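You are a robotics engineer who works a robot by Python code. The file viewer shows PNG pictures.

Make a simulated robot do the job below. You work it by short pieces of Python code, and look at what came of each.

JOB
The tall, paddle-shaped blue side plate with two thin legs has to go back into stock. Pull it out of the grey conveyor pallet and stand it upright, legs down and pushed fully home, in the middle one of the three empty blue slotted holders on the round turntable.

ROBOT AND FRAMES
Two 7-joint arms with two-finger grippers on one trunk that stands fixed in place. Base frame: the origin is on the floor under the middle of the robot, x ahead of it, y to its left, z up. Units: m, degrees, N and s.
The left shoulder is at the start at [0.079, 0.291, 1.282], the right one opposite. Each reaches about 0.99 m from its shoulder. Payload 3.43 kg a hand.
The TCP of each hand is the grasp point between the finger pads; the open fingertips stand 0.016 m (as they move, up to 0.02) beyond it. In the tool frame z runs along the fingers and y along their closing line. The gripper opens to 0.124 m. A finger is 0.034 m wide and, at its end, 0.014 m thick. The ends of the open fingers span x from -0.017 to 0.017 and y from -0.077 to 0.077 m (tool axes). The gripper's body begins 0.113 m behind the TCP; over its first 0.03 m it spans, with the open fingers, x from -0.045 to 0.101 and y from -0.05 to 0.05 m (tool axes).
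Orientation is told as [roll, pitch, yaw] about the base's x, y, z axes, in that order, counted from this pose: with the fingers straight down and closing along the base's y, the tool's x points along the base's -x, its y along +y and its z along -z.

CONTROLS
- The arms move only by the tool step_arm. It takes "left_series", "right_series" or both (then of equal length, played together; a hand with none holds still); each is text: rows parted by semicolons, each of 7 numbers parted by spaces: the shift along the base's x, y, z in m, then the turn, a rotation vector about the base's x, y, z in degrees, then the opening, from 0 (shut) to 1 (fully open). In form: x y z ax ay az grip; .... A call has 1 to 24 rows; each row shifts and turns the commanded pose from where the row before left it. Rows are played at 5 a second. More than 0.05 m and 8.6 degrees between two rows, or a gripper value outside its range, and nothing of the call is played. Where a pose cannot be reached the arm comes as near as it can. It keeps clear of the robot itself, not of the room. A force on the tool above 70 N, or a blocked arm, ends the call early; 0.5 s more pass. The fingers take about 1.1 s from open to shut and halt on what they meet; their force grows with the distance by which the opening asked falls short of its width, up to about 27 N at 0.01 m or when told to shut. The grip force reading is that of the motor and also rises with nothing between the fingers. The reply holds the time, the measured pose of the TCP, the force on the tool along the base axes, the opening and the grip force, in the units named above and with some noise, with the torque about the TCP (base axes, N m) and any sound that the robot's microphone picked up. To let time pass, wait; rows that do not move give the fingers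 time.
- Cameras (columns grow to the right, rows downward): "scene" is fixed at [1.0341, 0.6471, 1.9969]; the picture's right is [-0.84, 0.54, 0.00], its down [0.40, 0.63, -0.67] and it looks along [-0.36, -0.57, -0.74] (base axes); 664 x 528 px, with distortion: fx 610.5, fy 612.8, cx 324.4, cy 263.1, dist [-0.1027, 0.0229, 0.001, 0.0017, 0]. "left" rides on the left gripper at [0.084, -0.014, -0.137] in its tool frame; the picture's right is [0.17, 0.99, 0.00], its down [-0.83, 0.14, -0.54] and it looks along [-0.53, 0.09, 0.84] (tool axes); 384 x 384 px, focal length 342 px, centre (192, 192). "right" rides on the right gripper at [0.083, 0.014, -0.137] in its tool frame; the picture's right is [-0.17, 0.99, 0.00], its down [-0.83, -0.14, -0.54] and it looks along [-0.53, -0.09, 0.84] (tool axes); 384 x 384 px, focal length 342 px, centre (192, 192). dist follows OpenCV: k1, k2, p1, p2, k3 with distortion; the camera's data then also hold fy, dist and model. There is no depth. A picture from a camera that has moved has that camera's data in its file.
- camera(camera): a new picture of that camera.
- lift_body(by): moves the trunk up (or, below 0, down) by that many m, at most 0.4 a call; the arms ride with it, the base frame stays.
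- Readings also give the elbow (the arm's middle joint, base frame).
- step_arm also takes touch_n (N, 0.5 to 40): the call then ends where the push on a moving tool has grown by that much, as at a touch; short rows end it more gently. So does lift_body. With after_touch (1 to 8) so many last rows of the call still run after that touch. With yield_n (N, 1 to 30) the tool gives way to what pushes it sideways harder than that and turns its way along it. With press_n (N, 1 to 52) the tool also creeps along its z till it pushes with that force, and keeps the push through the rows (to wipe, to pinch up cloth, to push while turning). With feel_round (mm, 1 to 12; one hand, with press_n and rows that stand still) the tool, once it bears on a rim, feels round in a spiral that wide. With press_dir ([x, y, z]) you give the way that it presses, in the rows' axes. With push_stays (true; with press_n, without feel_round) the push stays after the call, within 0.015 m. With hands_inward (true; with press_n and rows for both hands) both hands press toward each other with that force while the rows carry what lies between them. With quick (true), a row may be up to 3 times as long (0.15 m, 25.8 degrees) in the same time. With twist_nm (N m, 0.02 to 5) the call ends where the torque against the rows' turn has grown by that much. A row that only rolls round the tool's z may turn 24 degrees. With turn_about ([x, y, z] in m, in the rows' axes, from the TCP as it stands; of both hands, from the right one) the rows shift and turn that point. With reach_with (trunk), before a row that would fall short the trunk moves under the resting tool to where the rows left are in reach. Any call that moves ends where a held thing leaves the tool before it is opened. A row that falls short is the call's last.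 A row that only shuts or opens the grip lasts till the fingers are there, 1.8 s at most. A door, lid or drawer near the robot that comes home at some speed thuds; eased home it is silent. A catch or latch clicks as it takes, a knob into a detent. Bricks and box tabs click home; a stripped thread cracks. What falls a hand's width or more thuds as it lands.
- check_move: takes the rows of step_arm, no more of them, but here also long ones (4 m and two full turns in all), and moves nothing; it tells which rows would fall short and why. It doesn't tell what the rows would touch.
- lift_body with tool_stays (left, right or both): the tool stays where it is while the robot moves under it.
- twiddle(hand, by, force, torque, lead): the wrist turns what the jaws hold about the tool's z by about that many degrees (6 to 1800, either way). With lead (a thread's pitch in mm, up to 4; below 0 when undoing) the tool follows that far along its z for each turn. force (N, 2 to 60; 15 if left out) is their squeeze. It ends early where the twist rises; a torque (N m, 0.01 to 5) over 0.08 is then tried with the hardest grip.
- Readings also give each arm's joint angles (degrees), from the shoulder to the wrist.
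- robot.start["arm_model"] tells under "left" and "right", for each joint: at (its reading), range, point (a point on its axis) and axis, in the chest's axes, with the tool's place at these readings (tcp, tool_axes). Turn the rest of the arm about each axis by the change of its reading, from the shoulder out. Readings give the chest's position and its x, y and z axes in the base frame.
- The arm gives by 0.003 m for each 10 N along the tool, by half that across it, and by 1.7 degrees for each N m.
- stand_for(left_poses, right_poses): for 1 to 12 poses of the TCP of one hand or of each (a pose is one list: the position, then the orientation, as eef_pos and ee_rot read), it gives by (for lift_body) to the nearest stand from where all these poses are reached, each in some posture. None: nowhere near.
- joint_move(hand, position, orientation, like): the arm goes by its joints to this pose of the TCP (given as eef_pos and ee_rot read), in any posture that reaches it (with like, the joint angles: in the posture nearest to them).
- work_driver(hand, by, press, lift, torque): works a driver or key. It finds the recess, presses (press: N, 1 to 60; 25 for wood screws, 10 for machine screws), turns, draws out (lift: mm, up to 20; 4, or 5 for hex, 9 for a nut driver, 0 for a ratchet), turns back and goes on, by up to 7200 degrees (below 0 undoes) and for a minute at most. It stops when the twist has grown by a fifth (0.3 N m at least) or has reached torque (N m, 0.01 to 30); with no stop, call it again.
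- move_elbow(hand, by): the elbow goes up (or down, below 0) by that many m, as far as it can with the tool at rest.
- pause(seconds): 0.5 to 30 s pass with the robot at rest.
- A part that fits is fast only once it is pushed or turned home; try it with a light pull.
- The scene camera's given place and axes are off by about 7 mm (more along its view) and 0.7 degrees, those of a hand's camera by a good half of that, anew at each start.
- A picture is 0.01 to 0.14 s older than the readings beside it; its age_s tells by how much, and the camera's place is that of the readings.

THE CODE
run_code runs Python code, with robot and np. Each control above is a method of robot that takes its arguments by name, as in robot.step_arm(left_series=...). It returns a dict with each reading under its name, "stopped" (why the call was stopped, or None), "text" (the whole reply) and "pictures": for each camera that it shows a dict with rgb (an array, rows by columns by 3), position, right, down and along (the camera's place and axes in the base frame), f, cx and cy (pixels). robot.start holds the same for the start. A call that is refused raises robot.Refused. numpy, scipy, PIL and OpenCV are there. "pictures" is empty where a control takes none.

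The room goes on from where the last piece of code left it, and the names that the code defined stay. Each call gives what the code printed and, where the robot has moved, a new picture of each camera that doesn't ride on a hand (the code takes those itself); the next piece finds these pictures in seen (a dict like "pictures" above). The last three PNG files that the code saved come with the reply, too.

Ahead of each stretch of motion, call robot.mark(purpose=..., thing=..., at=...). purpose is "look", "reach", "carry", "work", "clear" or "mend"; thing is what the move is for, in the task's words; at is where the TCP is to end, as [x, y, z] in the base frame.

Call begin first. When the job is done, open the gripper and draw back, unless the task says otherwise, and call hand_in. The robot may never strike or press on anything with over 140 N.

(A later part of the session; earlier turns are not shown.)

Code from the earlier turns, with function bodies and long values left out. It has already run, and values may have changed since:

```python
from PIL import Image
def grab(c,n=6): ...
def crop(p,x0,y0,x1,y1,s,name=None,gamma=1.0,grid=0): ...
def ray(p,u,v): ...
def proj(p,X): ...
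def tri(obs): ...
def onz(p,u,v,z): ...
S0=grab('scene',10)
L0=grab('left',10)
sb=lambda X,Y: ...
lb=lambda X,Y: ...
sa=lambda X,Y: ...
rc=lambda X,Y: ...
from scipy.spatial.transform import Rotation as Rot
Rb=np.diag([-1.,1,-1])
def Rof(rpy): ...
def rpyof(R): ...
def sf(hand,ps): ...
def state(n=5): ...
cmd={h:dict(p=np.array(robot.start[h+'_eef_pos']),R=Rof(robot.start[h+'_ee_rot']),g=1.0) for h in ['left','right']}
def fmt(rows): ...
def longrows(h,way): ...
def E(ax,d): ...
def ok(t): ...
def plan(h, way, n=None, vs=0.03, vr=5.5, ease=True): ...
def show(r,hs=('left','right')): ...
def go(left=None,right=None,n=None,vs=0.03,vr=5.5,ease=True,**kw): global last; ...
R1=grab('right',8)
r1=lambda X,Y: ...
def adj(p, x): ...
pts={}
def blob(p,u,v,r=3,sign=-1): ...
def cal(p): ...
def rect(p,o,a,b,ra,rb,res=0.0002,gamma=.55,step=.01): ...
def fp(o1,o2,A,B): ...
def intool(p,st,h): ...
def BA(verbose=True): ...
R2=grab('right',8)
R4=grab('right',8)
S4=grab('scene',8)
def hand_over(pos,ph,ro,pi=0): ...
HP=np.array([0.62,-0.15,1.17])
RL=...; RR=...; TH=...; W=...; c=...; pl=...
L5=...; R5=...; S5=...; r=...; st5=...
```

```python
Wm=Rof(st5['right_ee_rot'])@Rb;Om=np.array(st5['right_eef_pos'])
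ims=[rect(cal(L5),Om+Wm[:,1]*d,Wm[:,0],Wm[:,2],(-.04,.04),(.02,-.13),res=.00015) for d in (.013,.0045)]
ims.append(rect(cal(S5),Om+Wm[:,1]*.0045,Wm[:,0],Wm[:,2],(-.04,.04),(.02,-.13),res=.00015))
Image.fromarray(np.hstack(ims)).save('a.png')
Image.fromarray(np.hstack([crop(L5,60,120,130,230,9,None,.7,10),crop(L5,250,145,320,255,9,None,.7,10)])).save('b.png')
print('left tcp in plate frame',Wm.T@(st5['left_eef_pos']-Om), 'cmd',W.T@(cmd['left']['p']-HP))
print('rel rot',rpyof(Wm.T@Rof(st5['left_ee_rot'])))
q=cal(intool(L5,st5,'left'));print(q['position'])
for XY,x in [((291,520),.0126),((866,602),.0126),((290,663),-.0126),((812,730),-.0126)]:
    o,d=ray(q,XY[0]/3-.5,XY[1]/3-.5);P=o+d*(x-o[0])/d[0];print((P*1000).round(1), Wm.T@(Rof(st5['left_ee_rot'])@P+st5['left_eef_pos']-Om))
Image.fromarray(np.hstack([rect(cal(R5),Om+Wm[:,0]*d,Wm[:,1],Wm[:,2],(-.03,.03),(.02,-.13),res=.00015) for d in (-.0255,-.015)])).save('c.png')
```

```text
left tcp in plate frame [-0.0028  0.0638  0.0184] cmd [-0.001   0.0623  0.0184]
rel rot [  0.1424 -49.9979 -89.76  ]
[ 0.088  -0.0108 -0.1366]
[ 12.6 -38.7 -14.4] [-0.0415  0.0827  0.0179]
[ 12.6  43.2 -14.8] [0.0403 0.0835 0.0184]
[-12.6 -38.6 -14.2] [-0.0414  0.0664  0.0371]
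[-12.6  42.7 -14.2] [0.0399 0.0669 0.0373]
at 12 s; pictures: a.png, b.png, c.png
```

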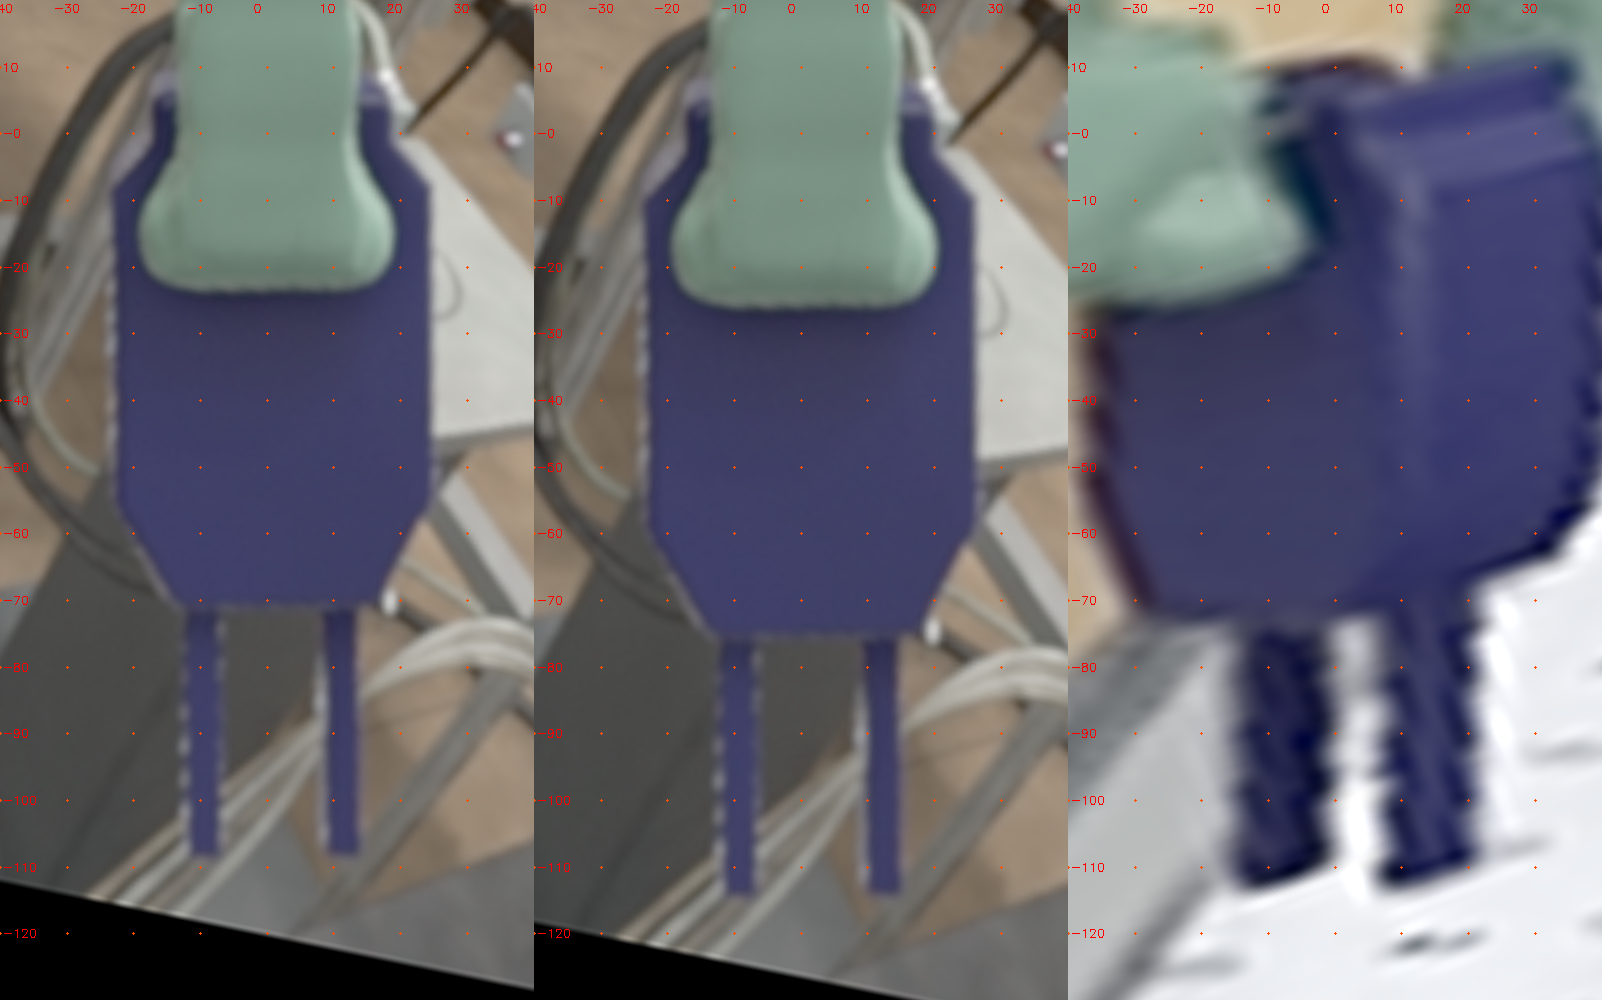

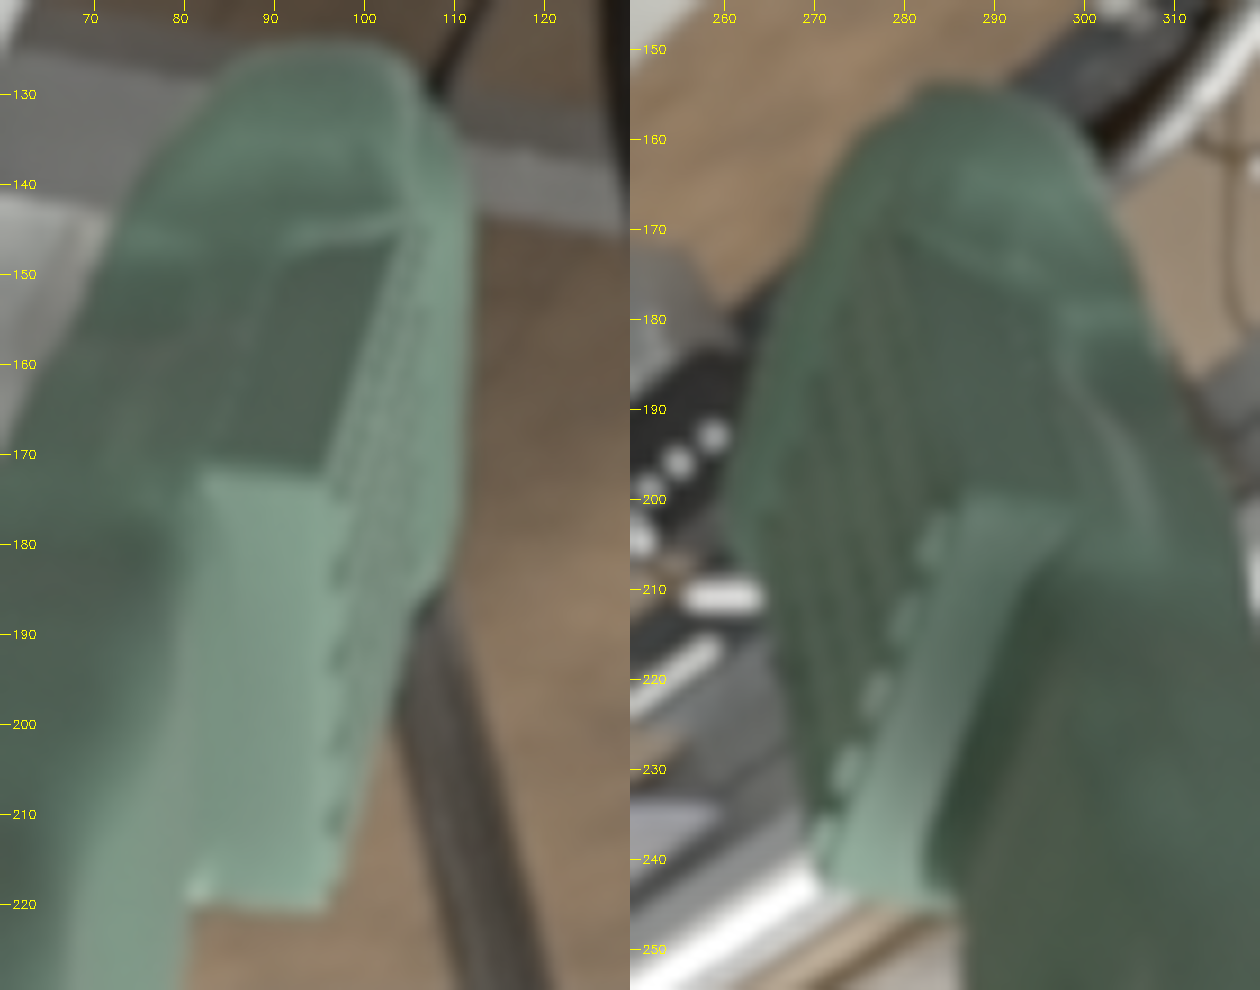

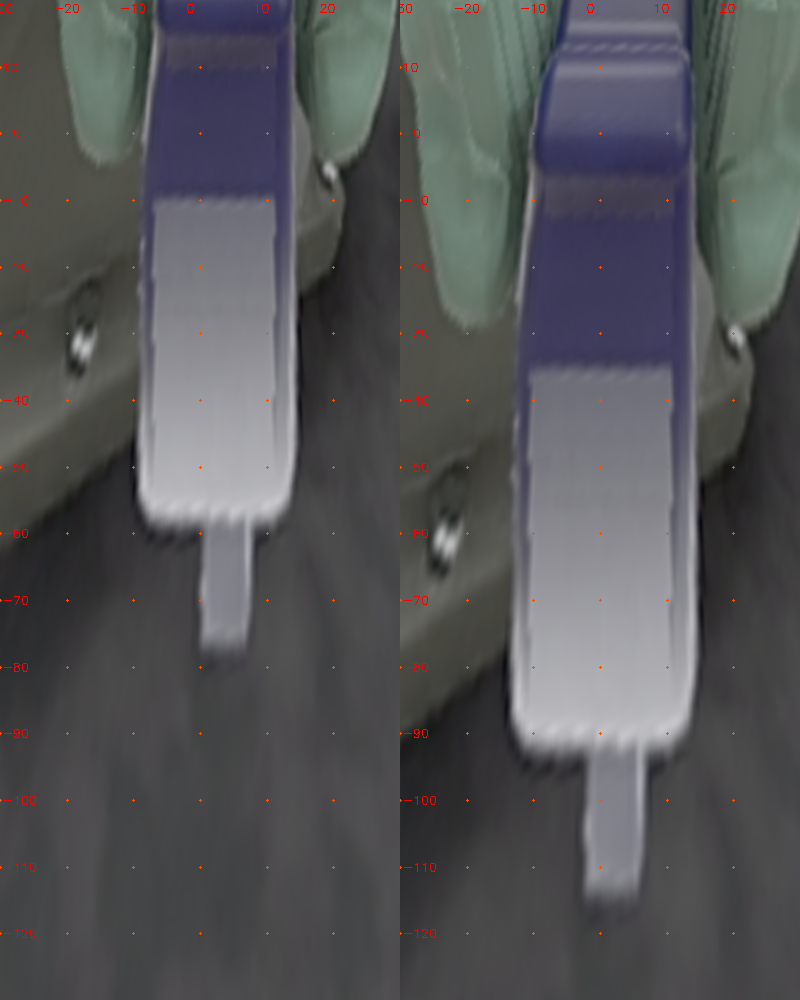

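```python
r=robot.pause(seconds=0.5);show(r)
for h,p in [('left',L5),('right',R5)]:
    p2=grab(h,3)
    for pp,st in [(p,st5),(p2,r)]:
        q=intool(pp,st,h);print(h,pp['position'],q['position'],q['right'],q['down'],q['along'])
print(cmd['left']['p'],cmd['right']['p'])
```

```text
t 12.9 stopped None
left pos [0.5808, -0.1162, 1.2083] rot [25.3, -23.8, -72.6] F [0.1, 0.3, 0.2] T [0.02, -0.02, -0.01] gap 0.0801 gf 0.1 q [157.3, -4.6, -100.9, 93.2, -65.7, 4.3, 125.5]
right pos [0.6217, -0.1518, 1.1691] rot [24.2, -22.8, 27.9] F [-0.1, 0.3, -0.5] T [-0.03, -0.01, 0.0] gap 0.0241 gf 26.5 q [-24.6, 142.8, 59.1, 99.2, -41.3, 33.5, 133.3]
['trunk travel left (down, up): [-0.438, 0.153]', 'chest position: [0.0615, 0.0003, 1.2921]']
left [ 0.4769 -0.0195  1.281 ] [ 0.0836 -0.0132 -0.1353] [0.1643 0.9864 0.0007] [-0.8297  0.1385 -0.5409] [-0.5335  0.0883  0.8411]
left [ 0.477  -0.0195  1.2813] [ 0.0834 -0.0136 -0.1353] [ 0.166   0.9862 -0.0021] [-0.8305  0.1386 -0.5396] [-0.5317  0.0914  0.842 ]
right [ 0.5266 -0.2489  1.2548] [ 0.0859  0.0154 -0.1345] [-0.1666  0.986  -0.0001] [-0.8305 -0.1405 -0.5391] [-0.5316 -0.0898  0.8422]
right [ 0.5268 -0.2488  1.2546] [ 0.086   0.0152 -0.1345] [-0.165   0.9863 -0.0008] [-0.8302 -0.1394 -0.5396] [-0.5324 -0.0884  0.8419]
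[ 0.5814 -0.1146  1.2084] [ 0.62 -0.15  1.17]
at 13 s; pictures: scene
```

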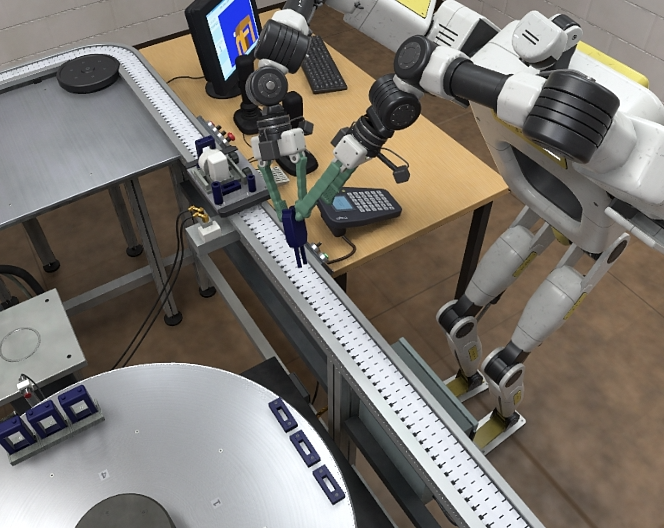

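```python
plg=pl+W@[0.0012,0,0.0005]
robot.mark(purpose='reach',thing='blue side plate',at=plg.tolist())
r=go(left=[(plg,RL,0.55)],n=6)
L6=grab('left',8);L6['id']=1;R6=grab('right',8);R6['id']=2;st6=r
crop(L6,0,0,384,384,3,'a.png',0.65,20)
crop(R6,0,0,384,384,3,'b.png',0.65,20)
for h,p in [('left',L6),('right',R6)]:
    print(h,intool(p,r,h)['position'],cmd[h]['R'].T@(p['position']-cmd[h]['p']))
print(RL.T@(L5['position']-(pl-.07*RL[:,2])),Rb@(R1['position']-[0.585,-0.515,1.165]),Rb@(R2['position']-[0.601,-0.530,1.098]))
ims=[rect(cal(L6),Om+Wm[:,1]*d,Wm[:,0],Wm[:,2],(-.05,.05),(.02,-.13),res=.00015) for d in (.013,.0045)]
Image.fromarray(np.hstack(ims)).save('c.png')
```

```text
t 14.4 stopped None
left pos [0.6185, -0.1293, 1.1512] rot [25.2, -23.6, -72.4] F [0.1, 0.7, -0.2] T [-0.01, -0.01, -0.02] gap 0.0692 gf 0.1 q [149.0, -7.5, -103.0, 86.3, -64.6, -1.4, 120.1]
right pos [0.622, -0.1515, 1.169] rot [24.2, -22.8, 27.9] F [0.3, 0.4, -1.3] T [0.01, 0.03, 0.0] gap 0.0241 gf 27.4 q [-24.4, 142.8, 59.2, 99.2, -41.4, 33.6, 133.4]
["left joints allow a turn about the tool's z of: [0.0, -60.0]", 'trunk travel left (down, up): [-0.438, 0.153]', 'chest position: [0.0624, -0.0003, 1.2907]']
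left [ 0.0826 -0.0137 -0.136 ] [ 0.0824 -0.0138 -0.1363]
right [ 0.0861  0.0166 -0.1364] [ 0.085   0.0142 -0.1364]
[ 0.0823 -0.0151 -0.135 ] [ 0.0847  0.0142 -0.1342] [ 0.084   0.0138 -0.1353]
at 14 s; pictures: scene, a.png, b.png, c.png
```

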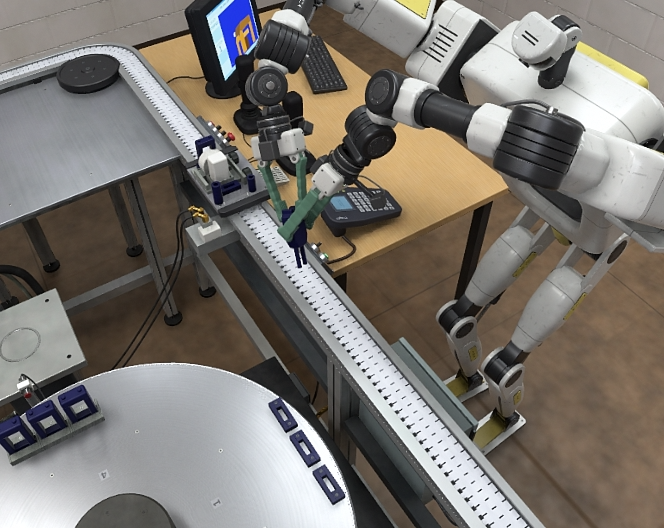

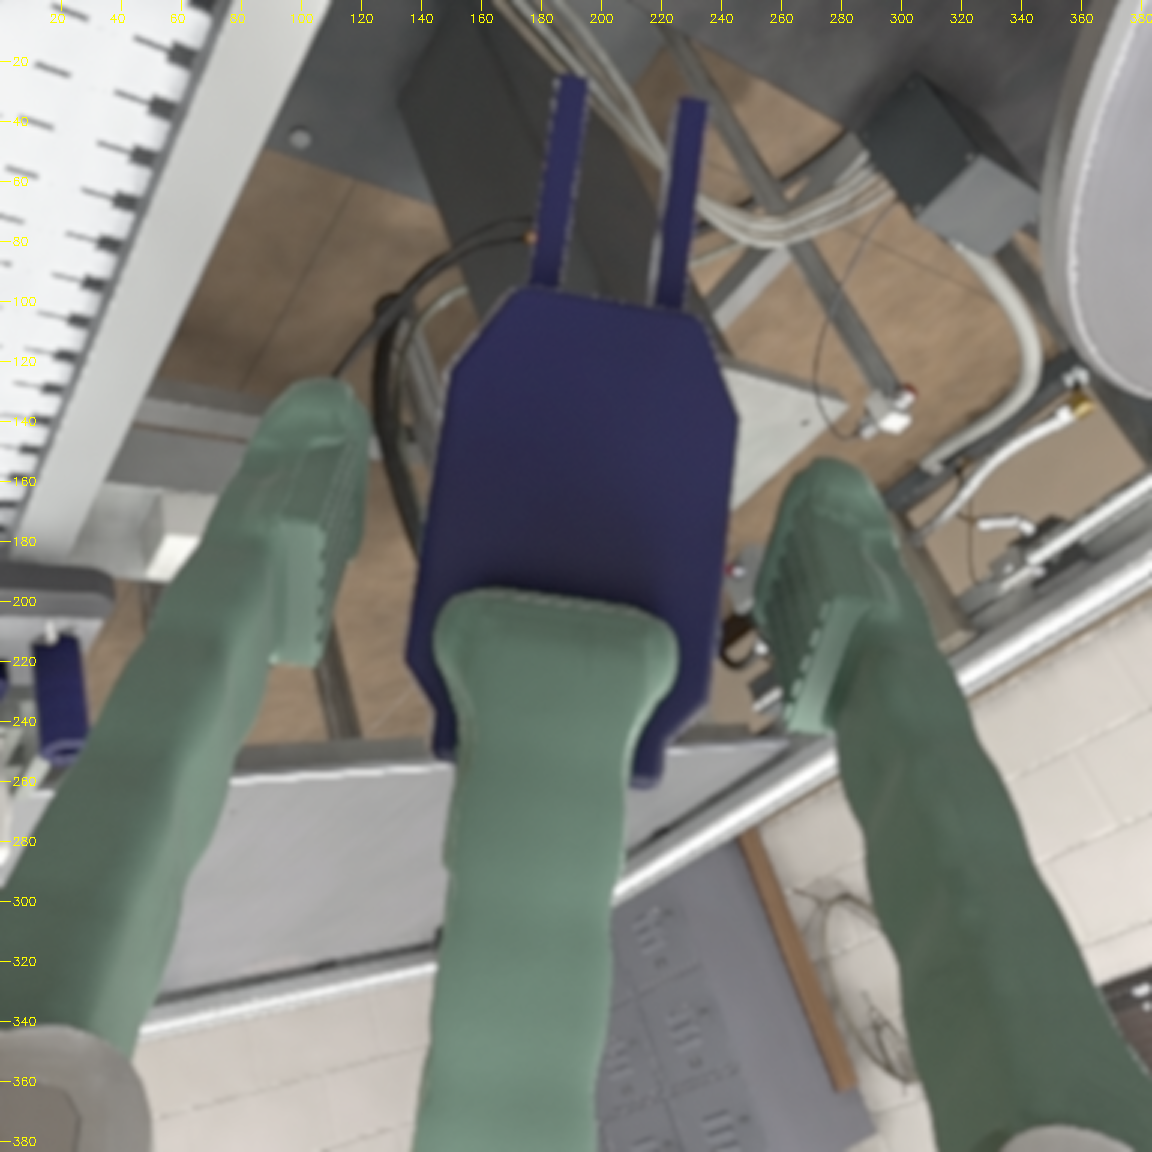

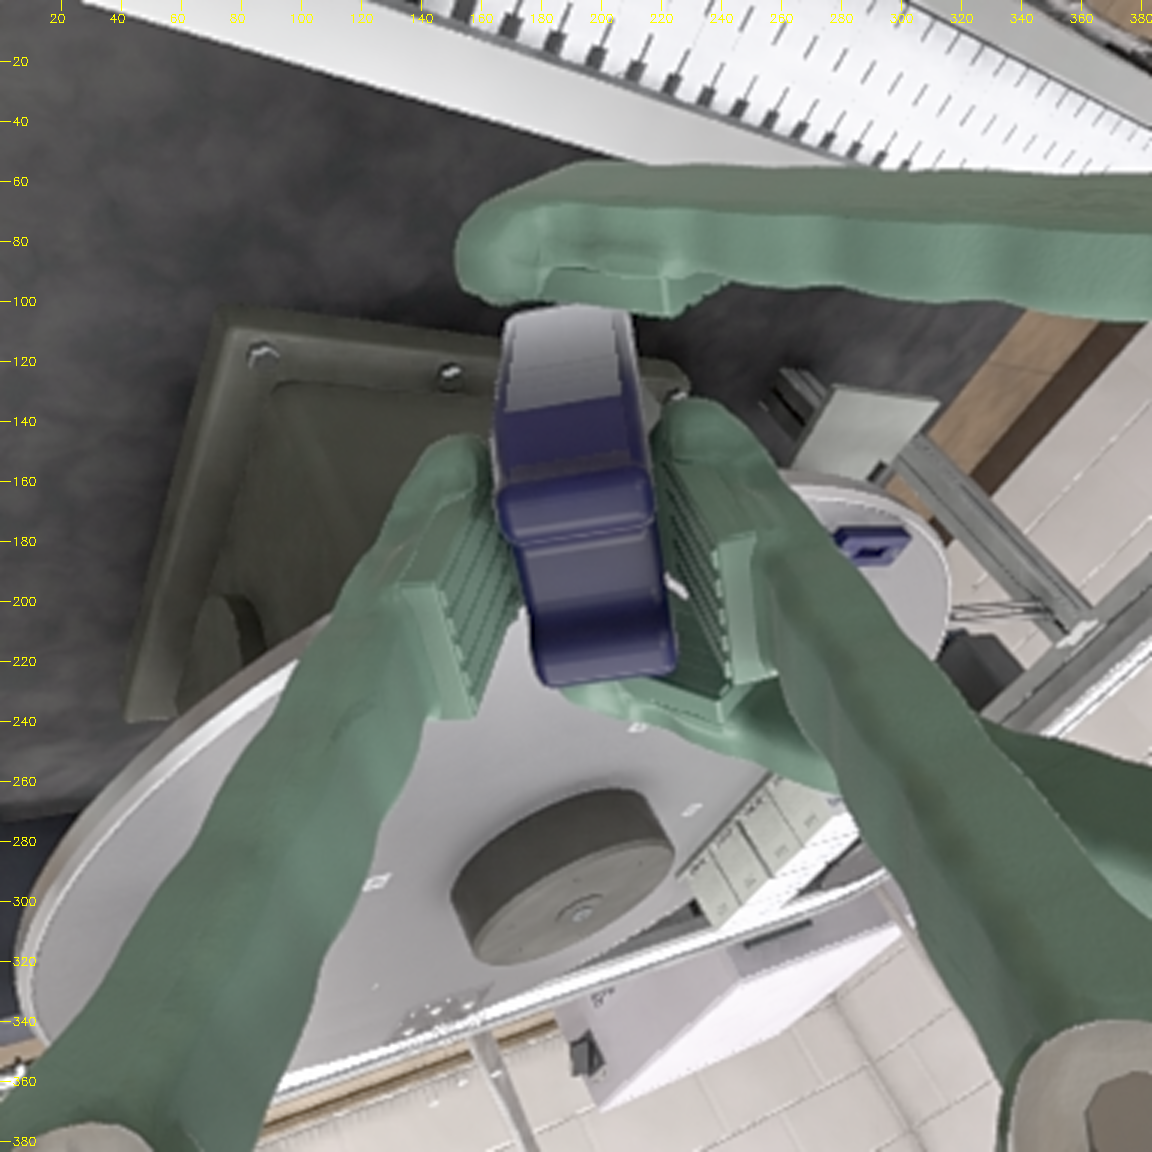

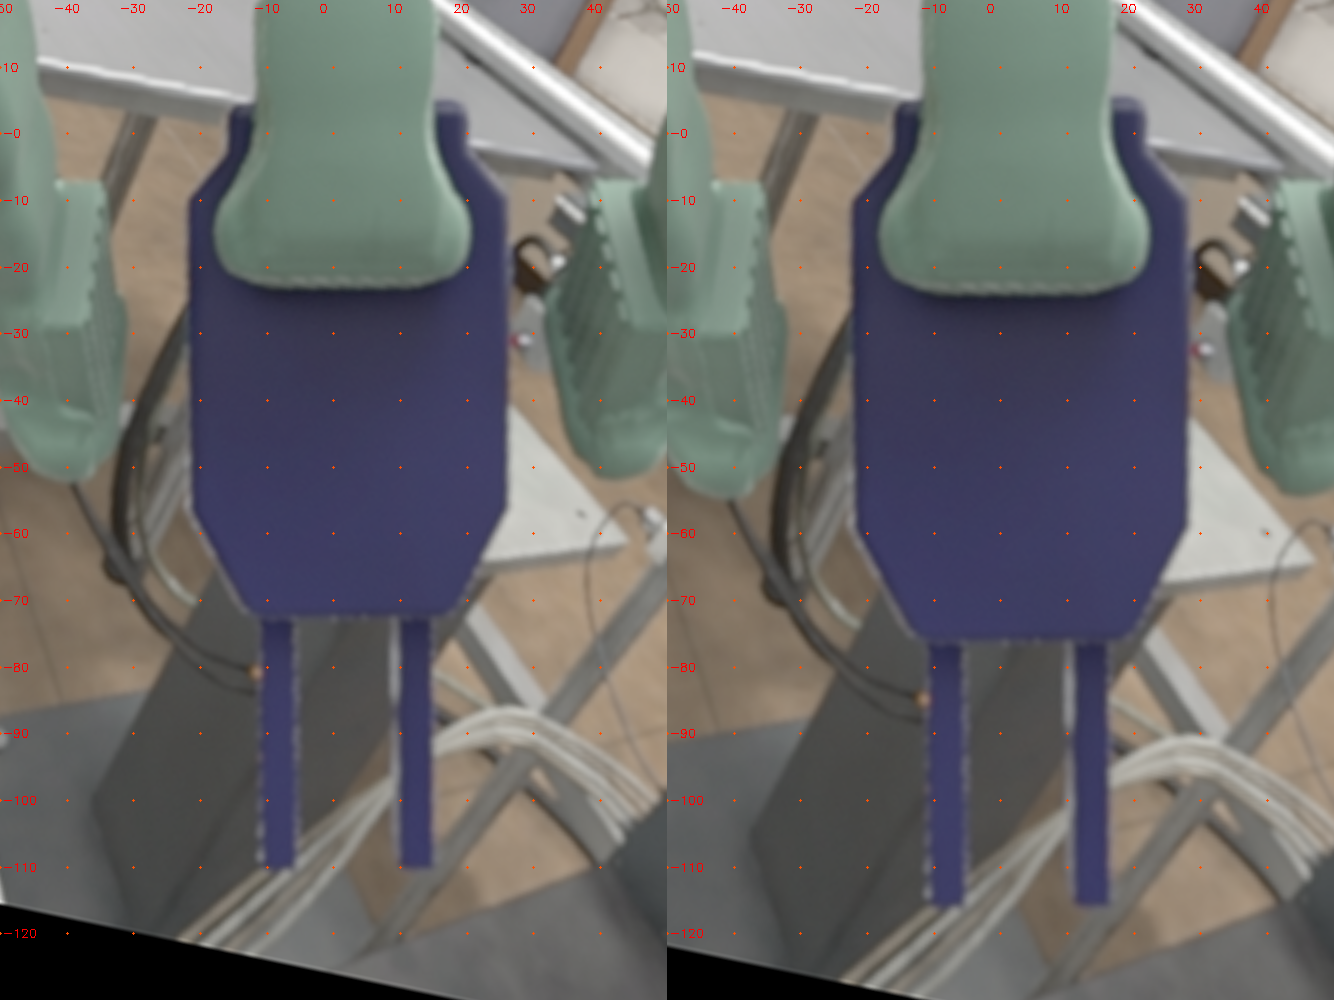

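```python
d=W@[0.0005,0,0]
r=robot.step_arm(left_series=fmt([[*d,0,0,0,0],[0,0,0,0,0,0,0]]));cmd['left']['g']=0;cmd['left']['p']=cmd['left']['p']+d;show(r)
L7=grab('left',8);L7['id']=1;R7=grab('right',8);R7['id']=2;st7=r
crop(L7,0,0,384,384,3,'a.png',0.65,20)
crop(R7,0,0,384,384,3,'b.png',0.65,20)
```

```text
t 15.6 stopped None
left pos [0.6187, -0.1294, 1.1516] rot [25.4, -23.5, -72.5] F [0.0, 0.7, 0.2] T [0.2, 0.04, 0.15] gap 0.0502 gf 26.6 q [149.0, -7.5, -103.1, 86.3, -64.6, -1.5, 120.1]
right pos [0.6215, -0.152, 1.1692] rot [24.1, -22.8, 28.0] F [-0.2, 0.7, -0.7] T [-0.25, 0.02, -0.19] gap 0.0241 gf 27.6 q [-24.4, 142.8, 59.1, 99.2, -41.4, 33.7, 133.3]
["left joints allow a turn about the tool's z of: [0.0, -60.0]", 'trunk travel left (down, up): [-0.438, 0.153]', 'chest position: [0.0619, -0.0005, 1.2908]']
at 16 s; pictures: scene, a.png, b.png
```

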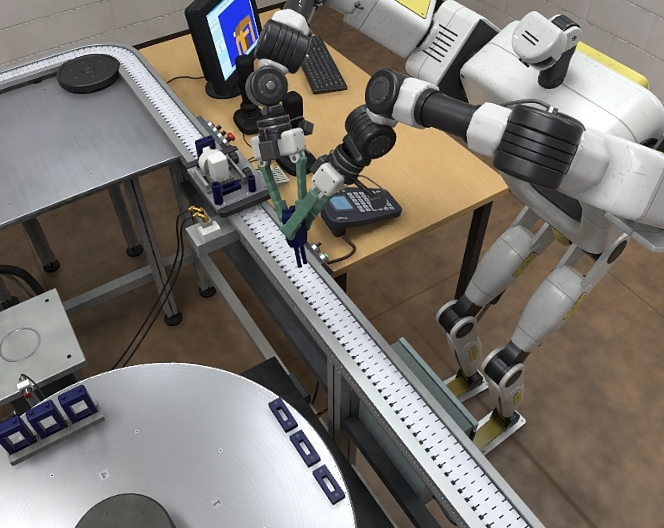

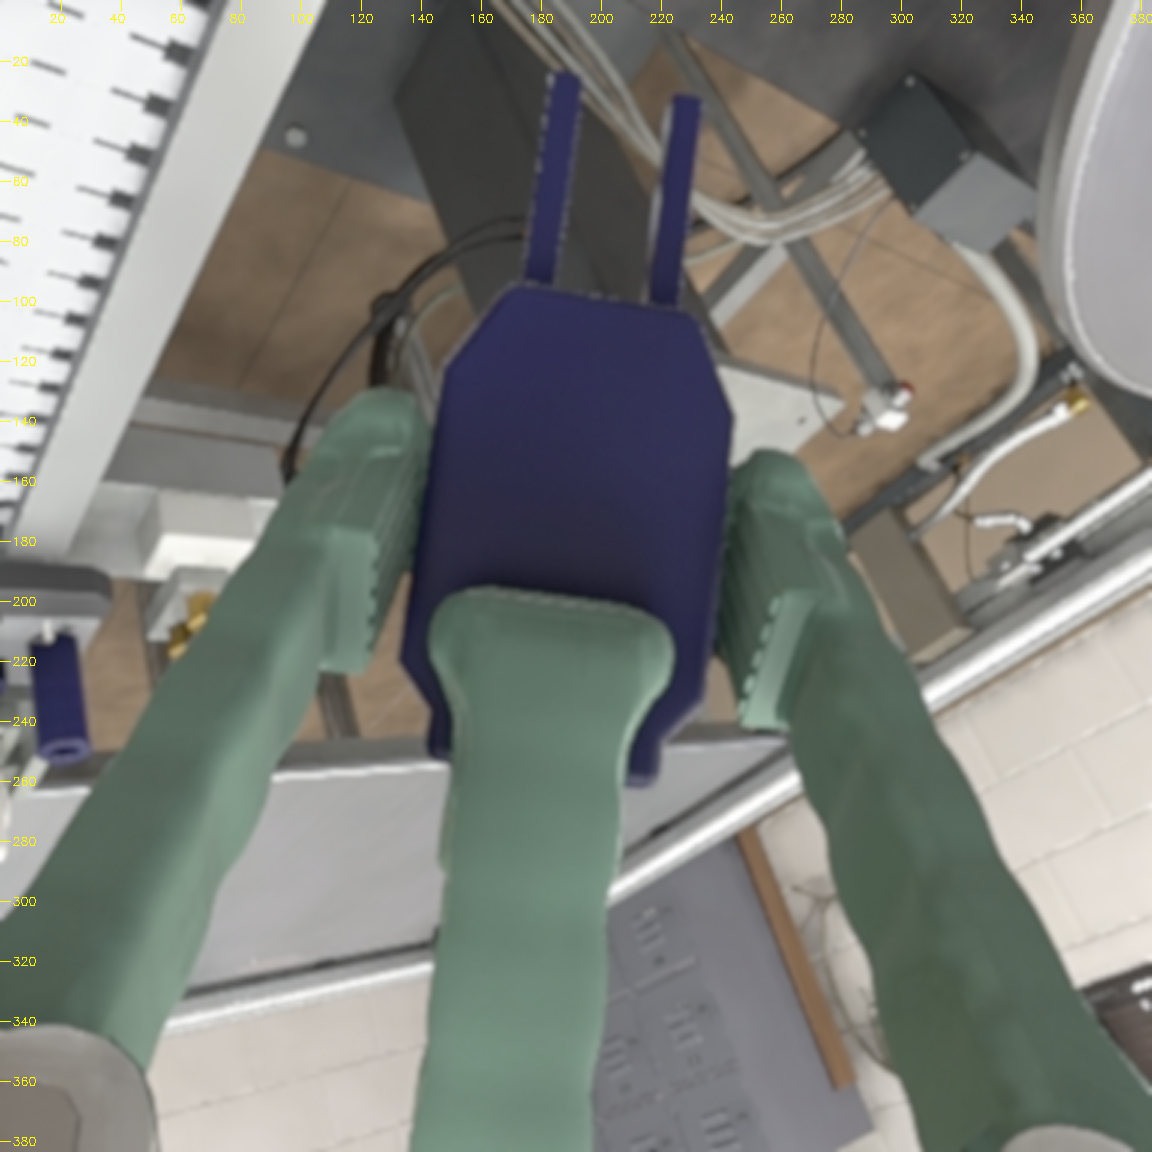

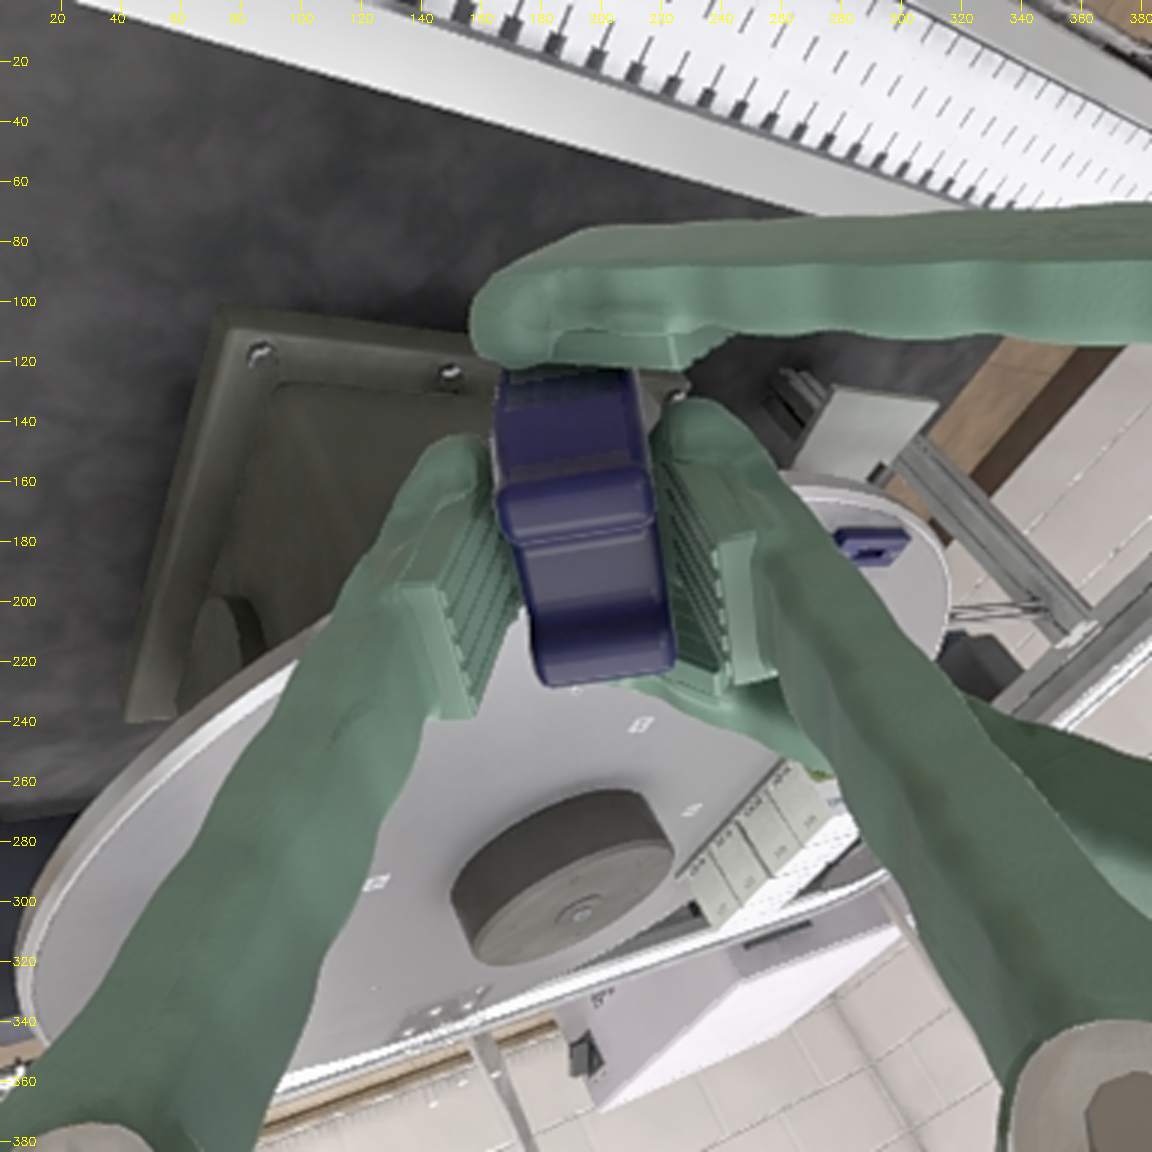

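```python
RP=np.array([0.58,-0.30,1.23])
robot.mark(purpose='clear',thing='blue side plate',at=RP.tolist())
up=HP+W@[0,0,0.045]
cmd['right']['g']=0.38
rows=[[0,0,0,0,0,0,0.38]]+plan('right',[(up,RR,0.4),(up+W@[0,-0.012,0.02],RR,0.45),(RP,RR,0.7)],n=9)
c=robot.check_move(right_series=fmt(rows))['text'];print(c)
if ok(c):
    r=robot.step_arm(right_series=fmt(rows));show(r)
    cmd['right'].update(p=RP,g=.7)
    L8=grab('left',8);L8['id']=1;R8=grab('right',8);R8['id']=2;S8=grab('scene',8);S8['id']=0;st8=r
    crop(R8,0,0,384,384,3,'b.png',0.65,20)
    if not r['stopped'] and r['left_finger_gap']>0.045:
        RH=Rof([0,-TH,0])
        robot.mark(purpose='carry',thing='blue side plate',at=[0.8056,0.21,1.06])
        r=go(left=[([0.785,0.185,1.14],Rot.from_rotvec(0.05*Rot.from_matrix(RL@RH.T).as_rotvec()).as_matrix()@RH,0),([0.80,0.205,1.128],RH,0),([0.8045,0.21,1.108],RH,0)],n=20)
        L9=grab('left',10);L9['id']=1;S9=grab('scene',10);S9['id']=0;R9=grab('right',8);R9['id']=2;st9=r
        crop(L9,0,0,384,384,3,'a.png',0.65,20)
        crop(S9,250,370,360,490,9,'c.png',0.65,10)
```

```text
every row is in reach
t 18.5 stopped None
left pos [0.6186, -0.1297, 1.1513] rot [25.4, -23.5, -72.5] F [0.5, -1.0, -0.2] T [0.01, 0.01, 0.0] gap 0.0502 gf 26.9 q [148.9, -7.6, -103.1, 86.2, -64.6, -1.5, 120.1]
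right pos [0.5813, -0.3002, 1.228] rot [23.9, -23.0, 28.3] F [-0.9, -0.7, 0.9] T [0.02, -0.01, -0.02] gap 0.0862 gf 0.1 q [-9.7, 128.9, 50.5, 99.0, -53.4, 46.3, 116.9]
["right joints allow a turn about the tool's z of: [60.0, -310.0]", 'trunk travel left (down, up): [-0.438, 0.153]', 'chest position: [0.0611, -0.0011, 1.2927]']
t 23.0 stopped None
left pos [0.8041, 0.2082, 1.1092] rot [-0.3, -50.0, 0.1] F [-0.2, -0.1, -0.2] T [-0.01, -0.02, -0.02] gap 0.0502 gf 26.8 q [136.6, 28.3, -110.1, 92.0, -54.2, -28.8, 149.4]
right pos [0.5813, -0.2998, 1.2279] rot [23.9, -22.9, 28.4] F [0.1, 0.1, 1.4] T [0.04, -0.05, 0.0] gap 0.0862 gf 0.1 q [-9.7, 129.0, 50.4, 99.0, -53.4, 46.3, 116.9]
["left joints allow a turn about the tool's z of: [340.0, -30.0]", 'trunk travel left (down, up): [-0.438, 0.153]', 'chest position: [0.0612, -0.0006, 1.2929]']
at 23 s; pictures: scene, b.png, a.png, c.png
```

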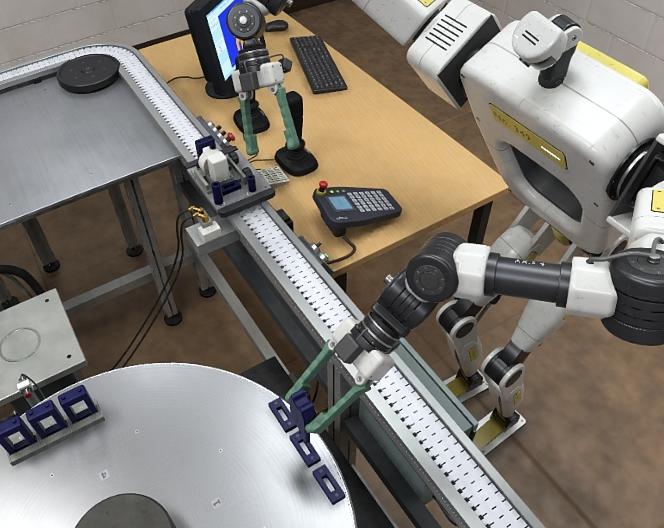

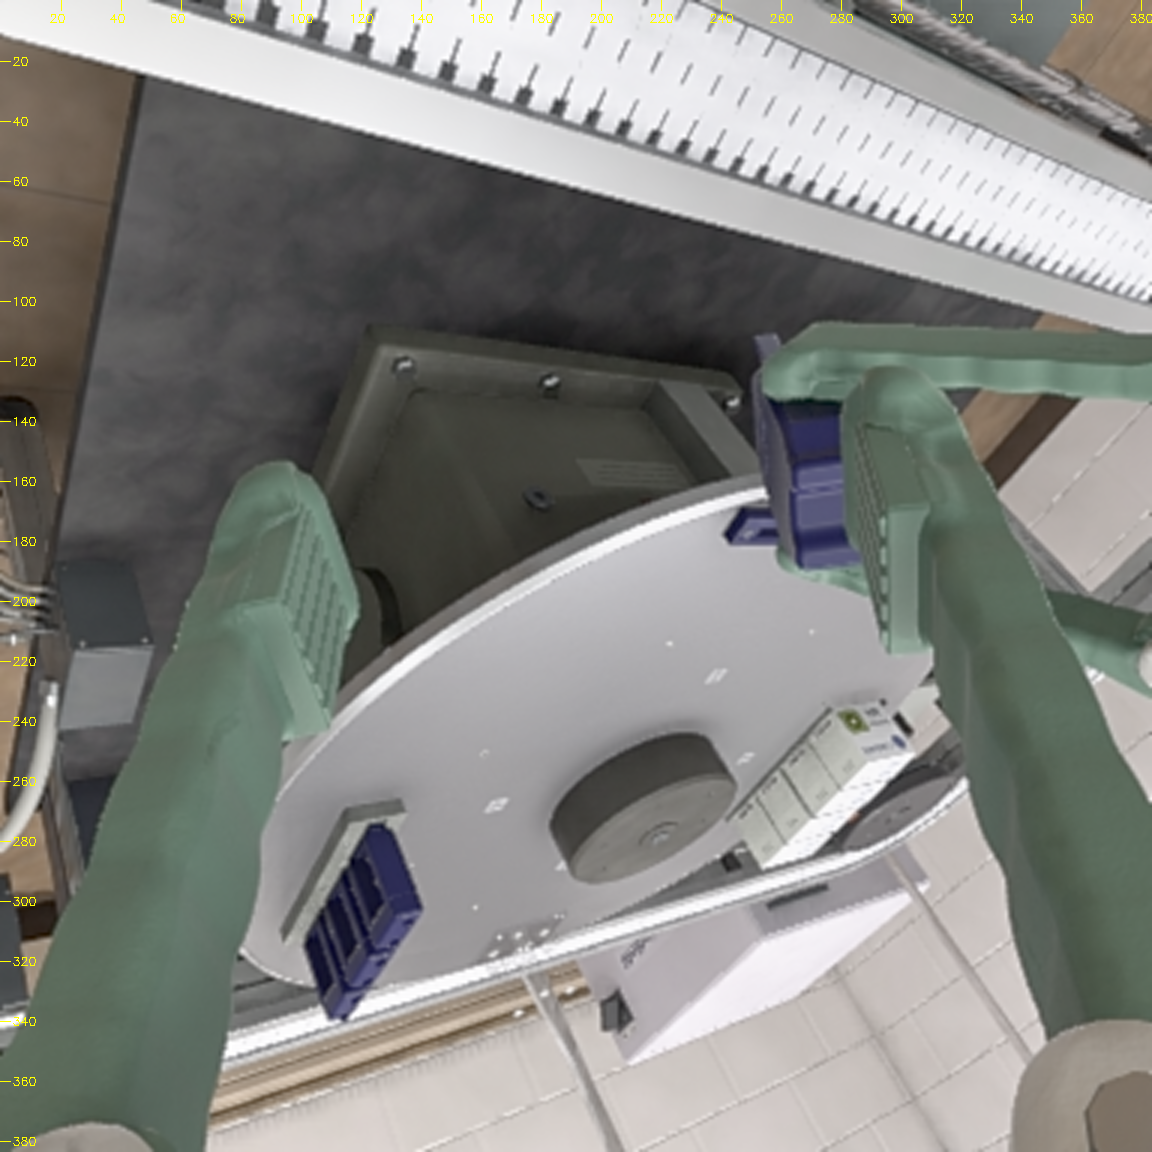

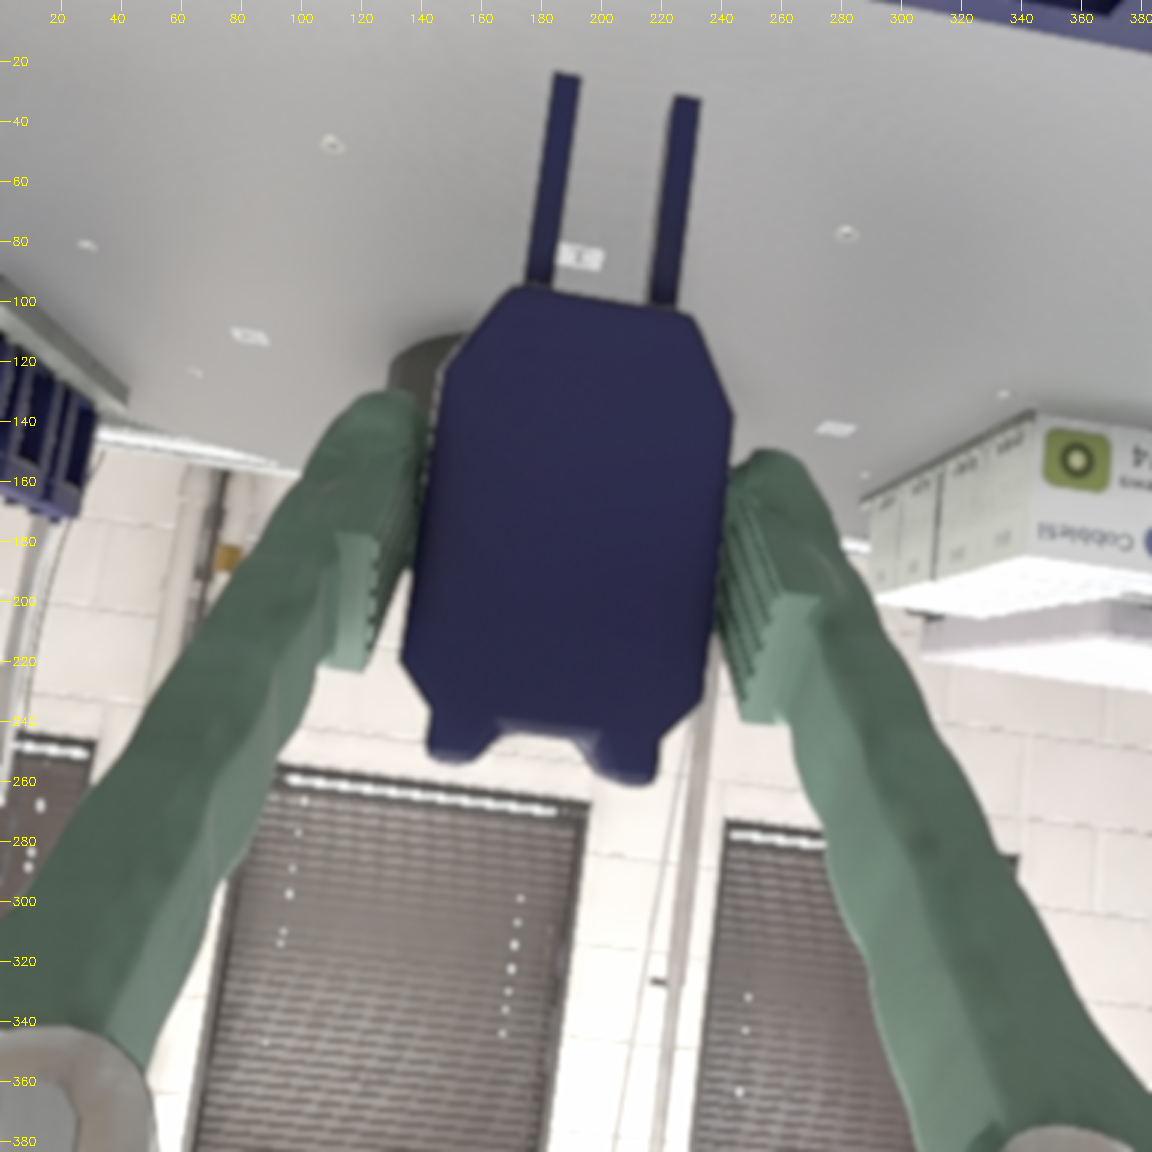

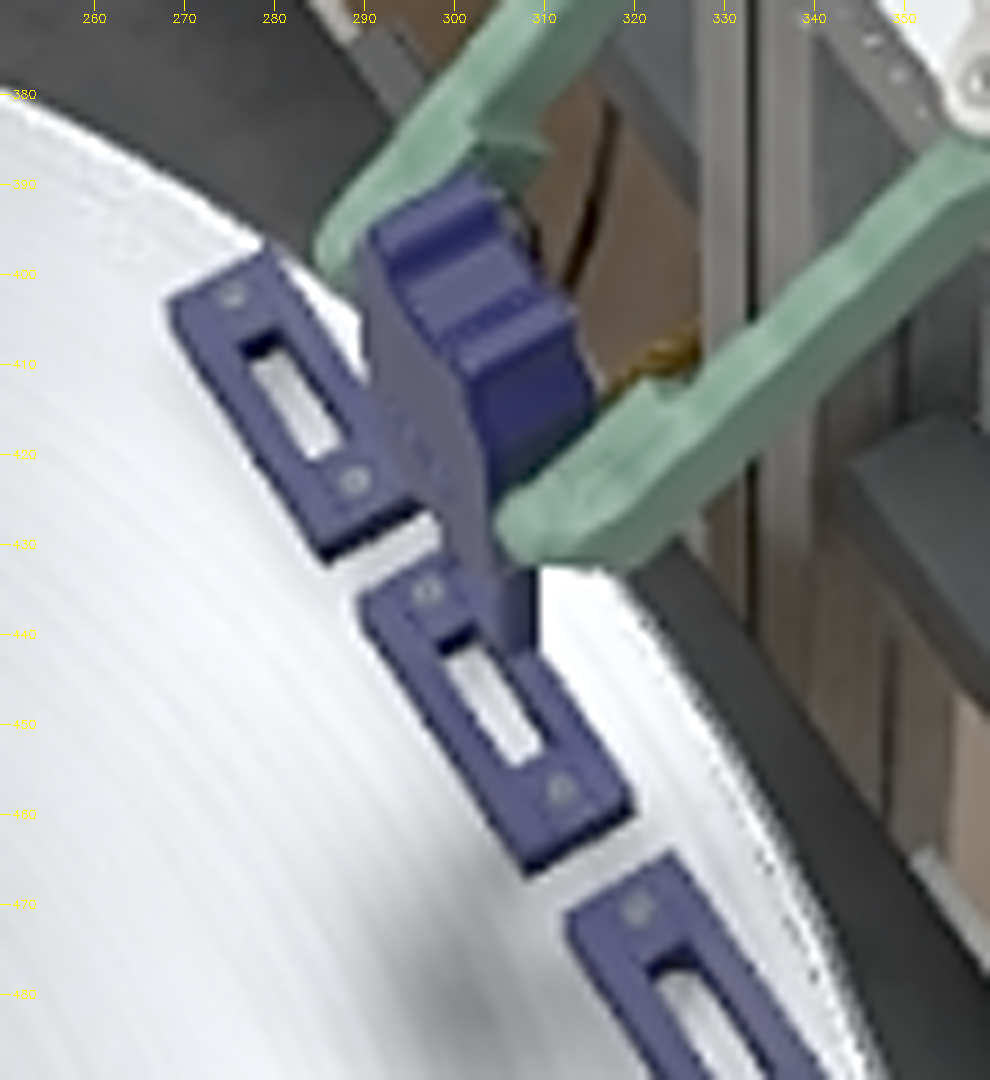

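```python
crop(R9,225,150,310,250,10,'a.png',0.6,5)
crop(L9,165,10,250,115,10,'b.png',0.6,5)
crop(S9,280,382,330,472,13,'c.png',0.5,5)
pts['t1']=[blob(S0,220.3,450.3,2),blob(L0,152.3,305.5,4,1),blob(L9,110.3,47.8,6,1),blob(R9,222.7,214,3,1)]
pts['t2']=[blob(S0,136.6,431,2),blob(L0,80,341.3,4,1),blob(L9,28.5,81,5,1)]
pts['t3']=[blob(L0,252.3,316.8,4,1),blob(L9,282,77.5,6,1),blob(R9,270,210,3,1)][:2]
C,X=BA()
for n in ['t1','t2','t3']:
    print([(round(u,1),round(v,1),proj(cal(p),X[n]).round(1)) for p,u,v in pts[n]])
q=cal(L9)
print(q['position'])
```

```text
cost 12.208393090478774 max res 1.581635705090505
[[-4.23  4.81  0.55  0.35 -0.54  0.28]
 [ 3.47  1.1  -1.33 -0.08 -0.44  0.1 ]
 [-1.17  4.74 -0.25  0.23  0.05  0.21]] [ 0.0092  0.012  -0.0088 -0.0083 -0.0248]
s0 [0.8178 0.1059 0.9843] [2.1 1.  2.1]
s1 [0.8176 0.1557 0.9843] [2.1 1.  2.1]
s2 [0.8177 0.1848 0.9843] [2.1 1.  2.1]
s3 [0.8176 0.2344 0.9843] [2.2 1.  2.1]
s4 [0.8177 0.2634 0.9843] [2.2 1.1 2.1]
s5 [0.8176 0.3131 0.9843] [2.2 1.2 2.1]
tubef [ 0.6495 -0.5031  1.0056] [2.  0.7 1.8]
tuben [ 0.5553 -0.4971  0.9908] [1.9 0.6 1.9]
mark1 [ 0.5757 -0.4862  0.9515] [2.  0.7 2. ]
h1 [ 1.1462 -0.6688  0.7003] [2.8 2.4 2.3]
h2 [ 1.1465 -0.4493  0.7002] [2.8 2.  2.3]
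h3 [ 1.3555 -0.6693  0.7003] [4.  2.8 2.3]
h4 [ 1.3556 -0.4497  0.7003] [4.  2.4 2.3]
t1 [0.9471 0.1302 0.9706] [2.1 0.9 2. ]
t2 [1.0631 0.0148 0.9705] [2.4 1.4 2.1]
t3 [0.9464 0.2933 0.9711] [5.9 2.3 3.5]
[(np.float64(220.0), np.float64(450.0), array([220.2, 450.2])), (np.float64(152.1), np.float64(305.3), array([152.2, 305.3])), (np.float64(109.5), np.float64(46.5), array([109.5,  46.5])), (np.float64(223.1), np.float64(214.3), array([222.9, 214.3]))]
[(np.float64(136.7), np.float64(431.0), array([136.8, 431.3])), (np.float64(79.9), np.float64(341.0), array([ 80.1, 341.2])), (np.float64(28.5), np.float64(81.1), array([28.1, 81.2]))]
[(np.float64(252.1), np.float64(316.2), array([251.5, 316.2])), (np.float64(281.3), np.float64(76.2), array([281.6,  76.3]))]
[0.6464 0.1982 1.1323]
at 23 s; pictures: a.png, b.png, c.png
```

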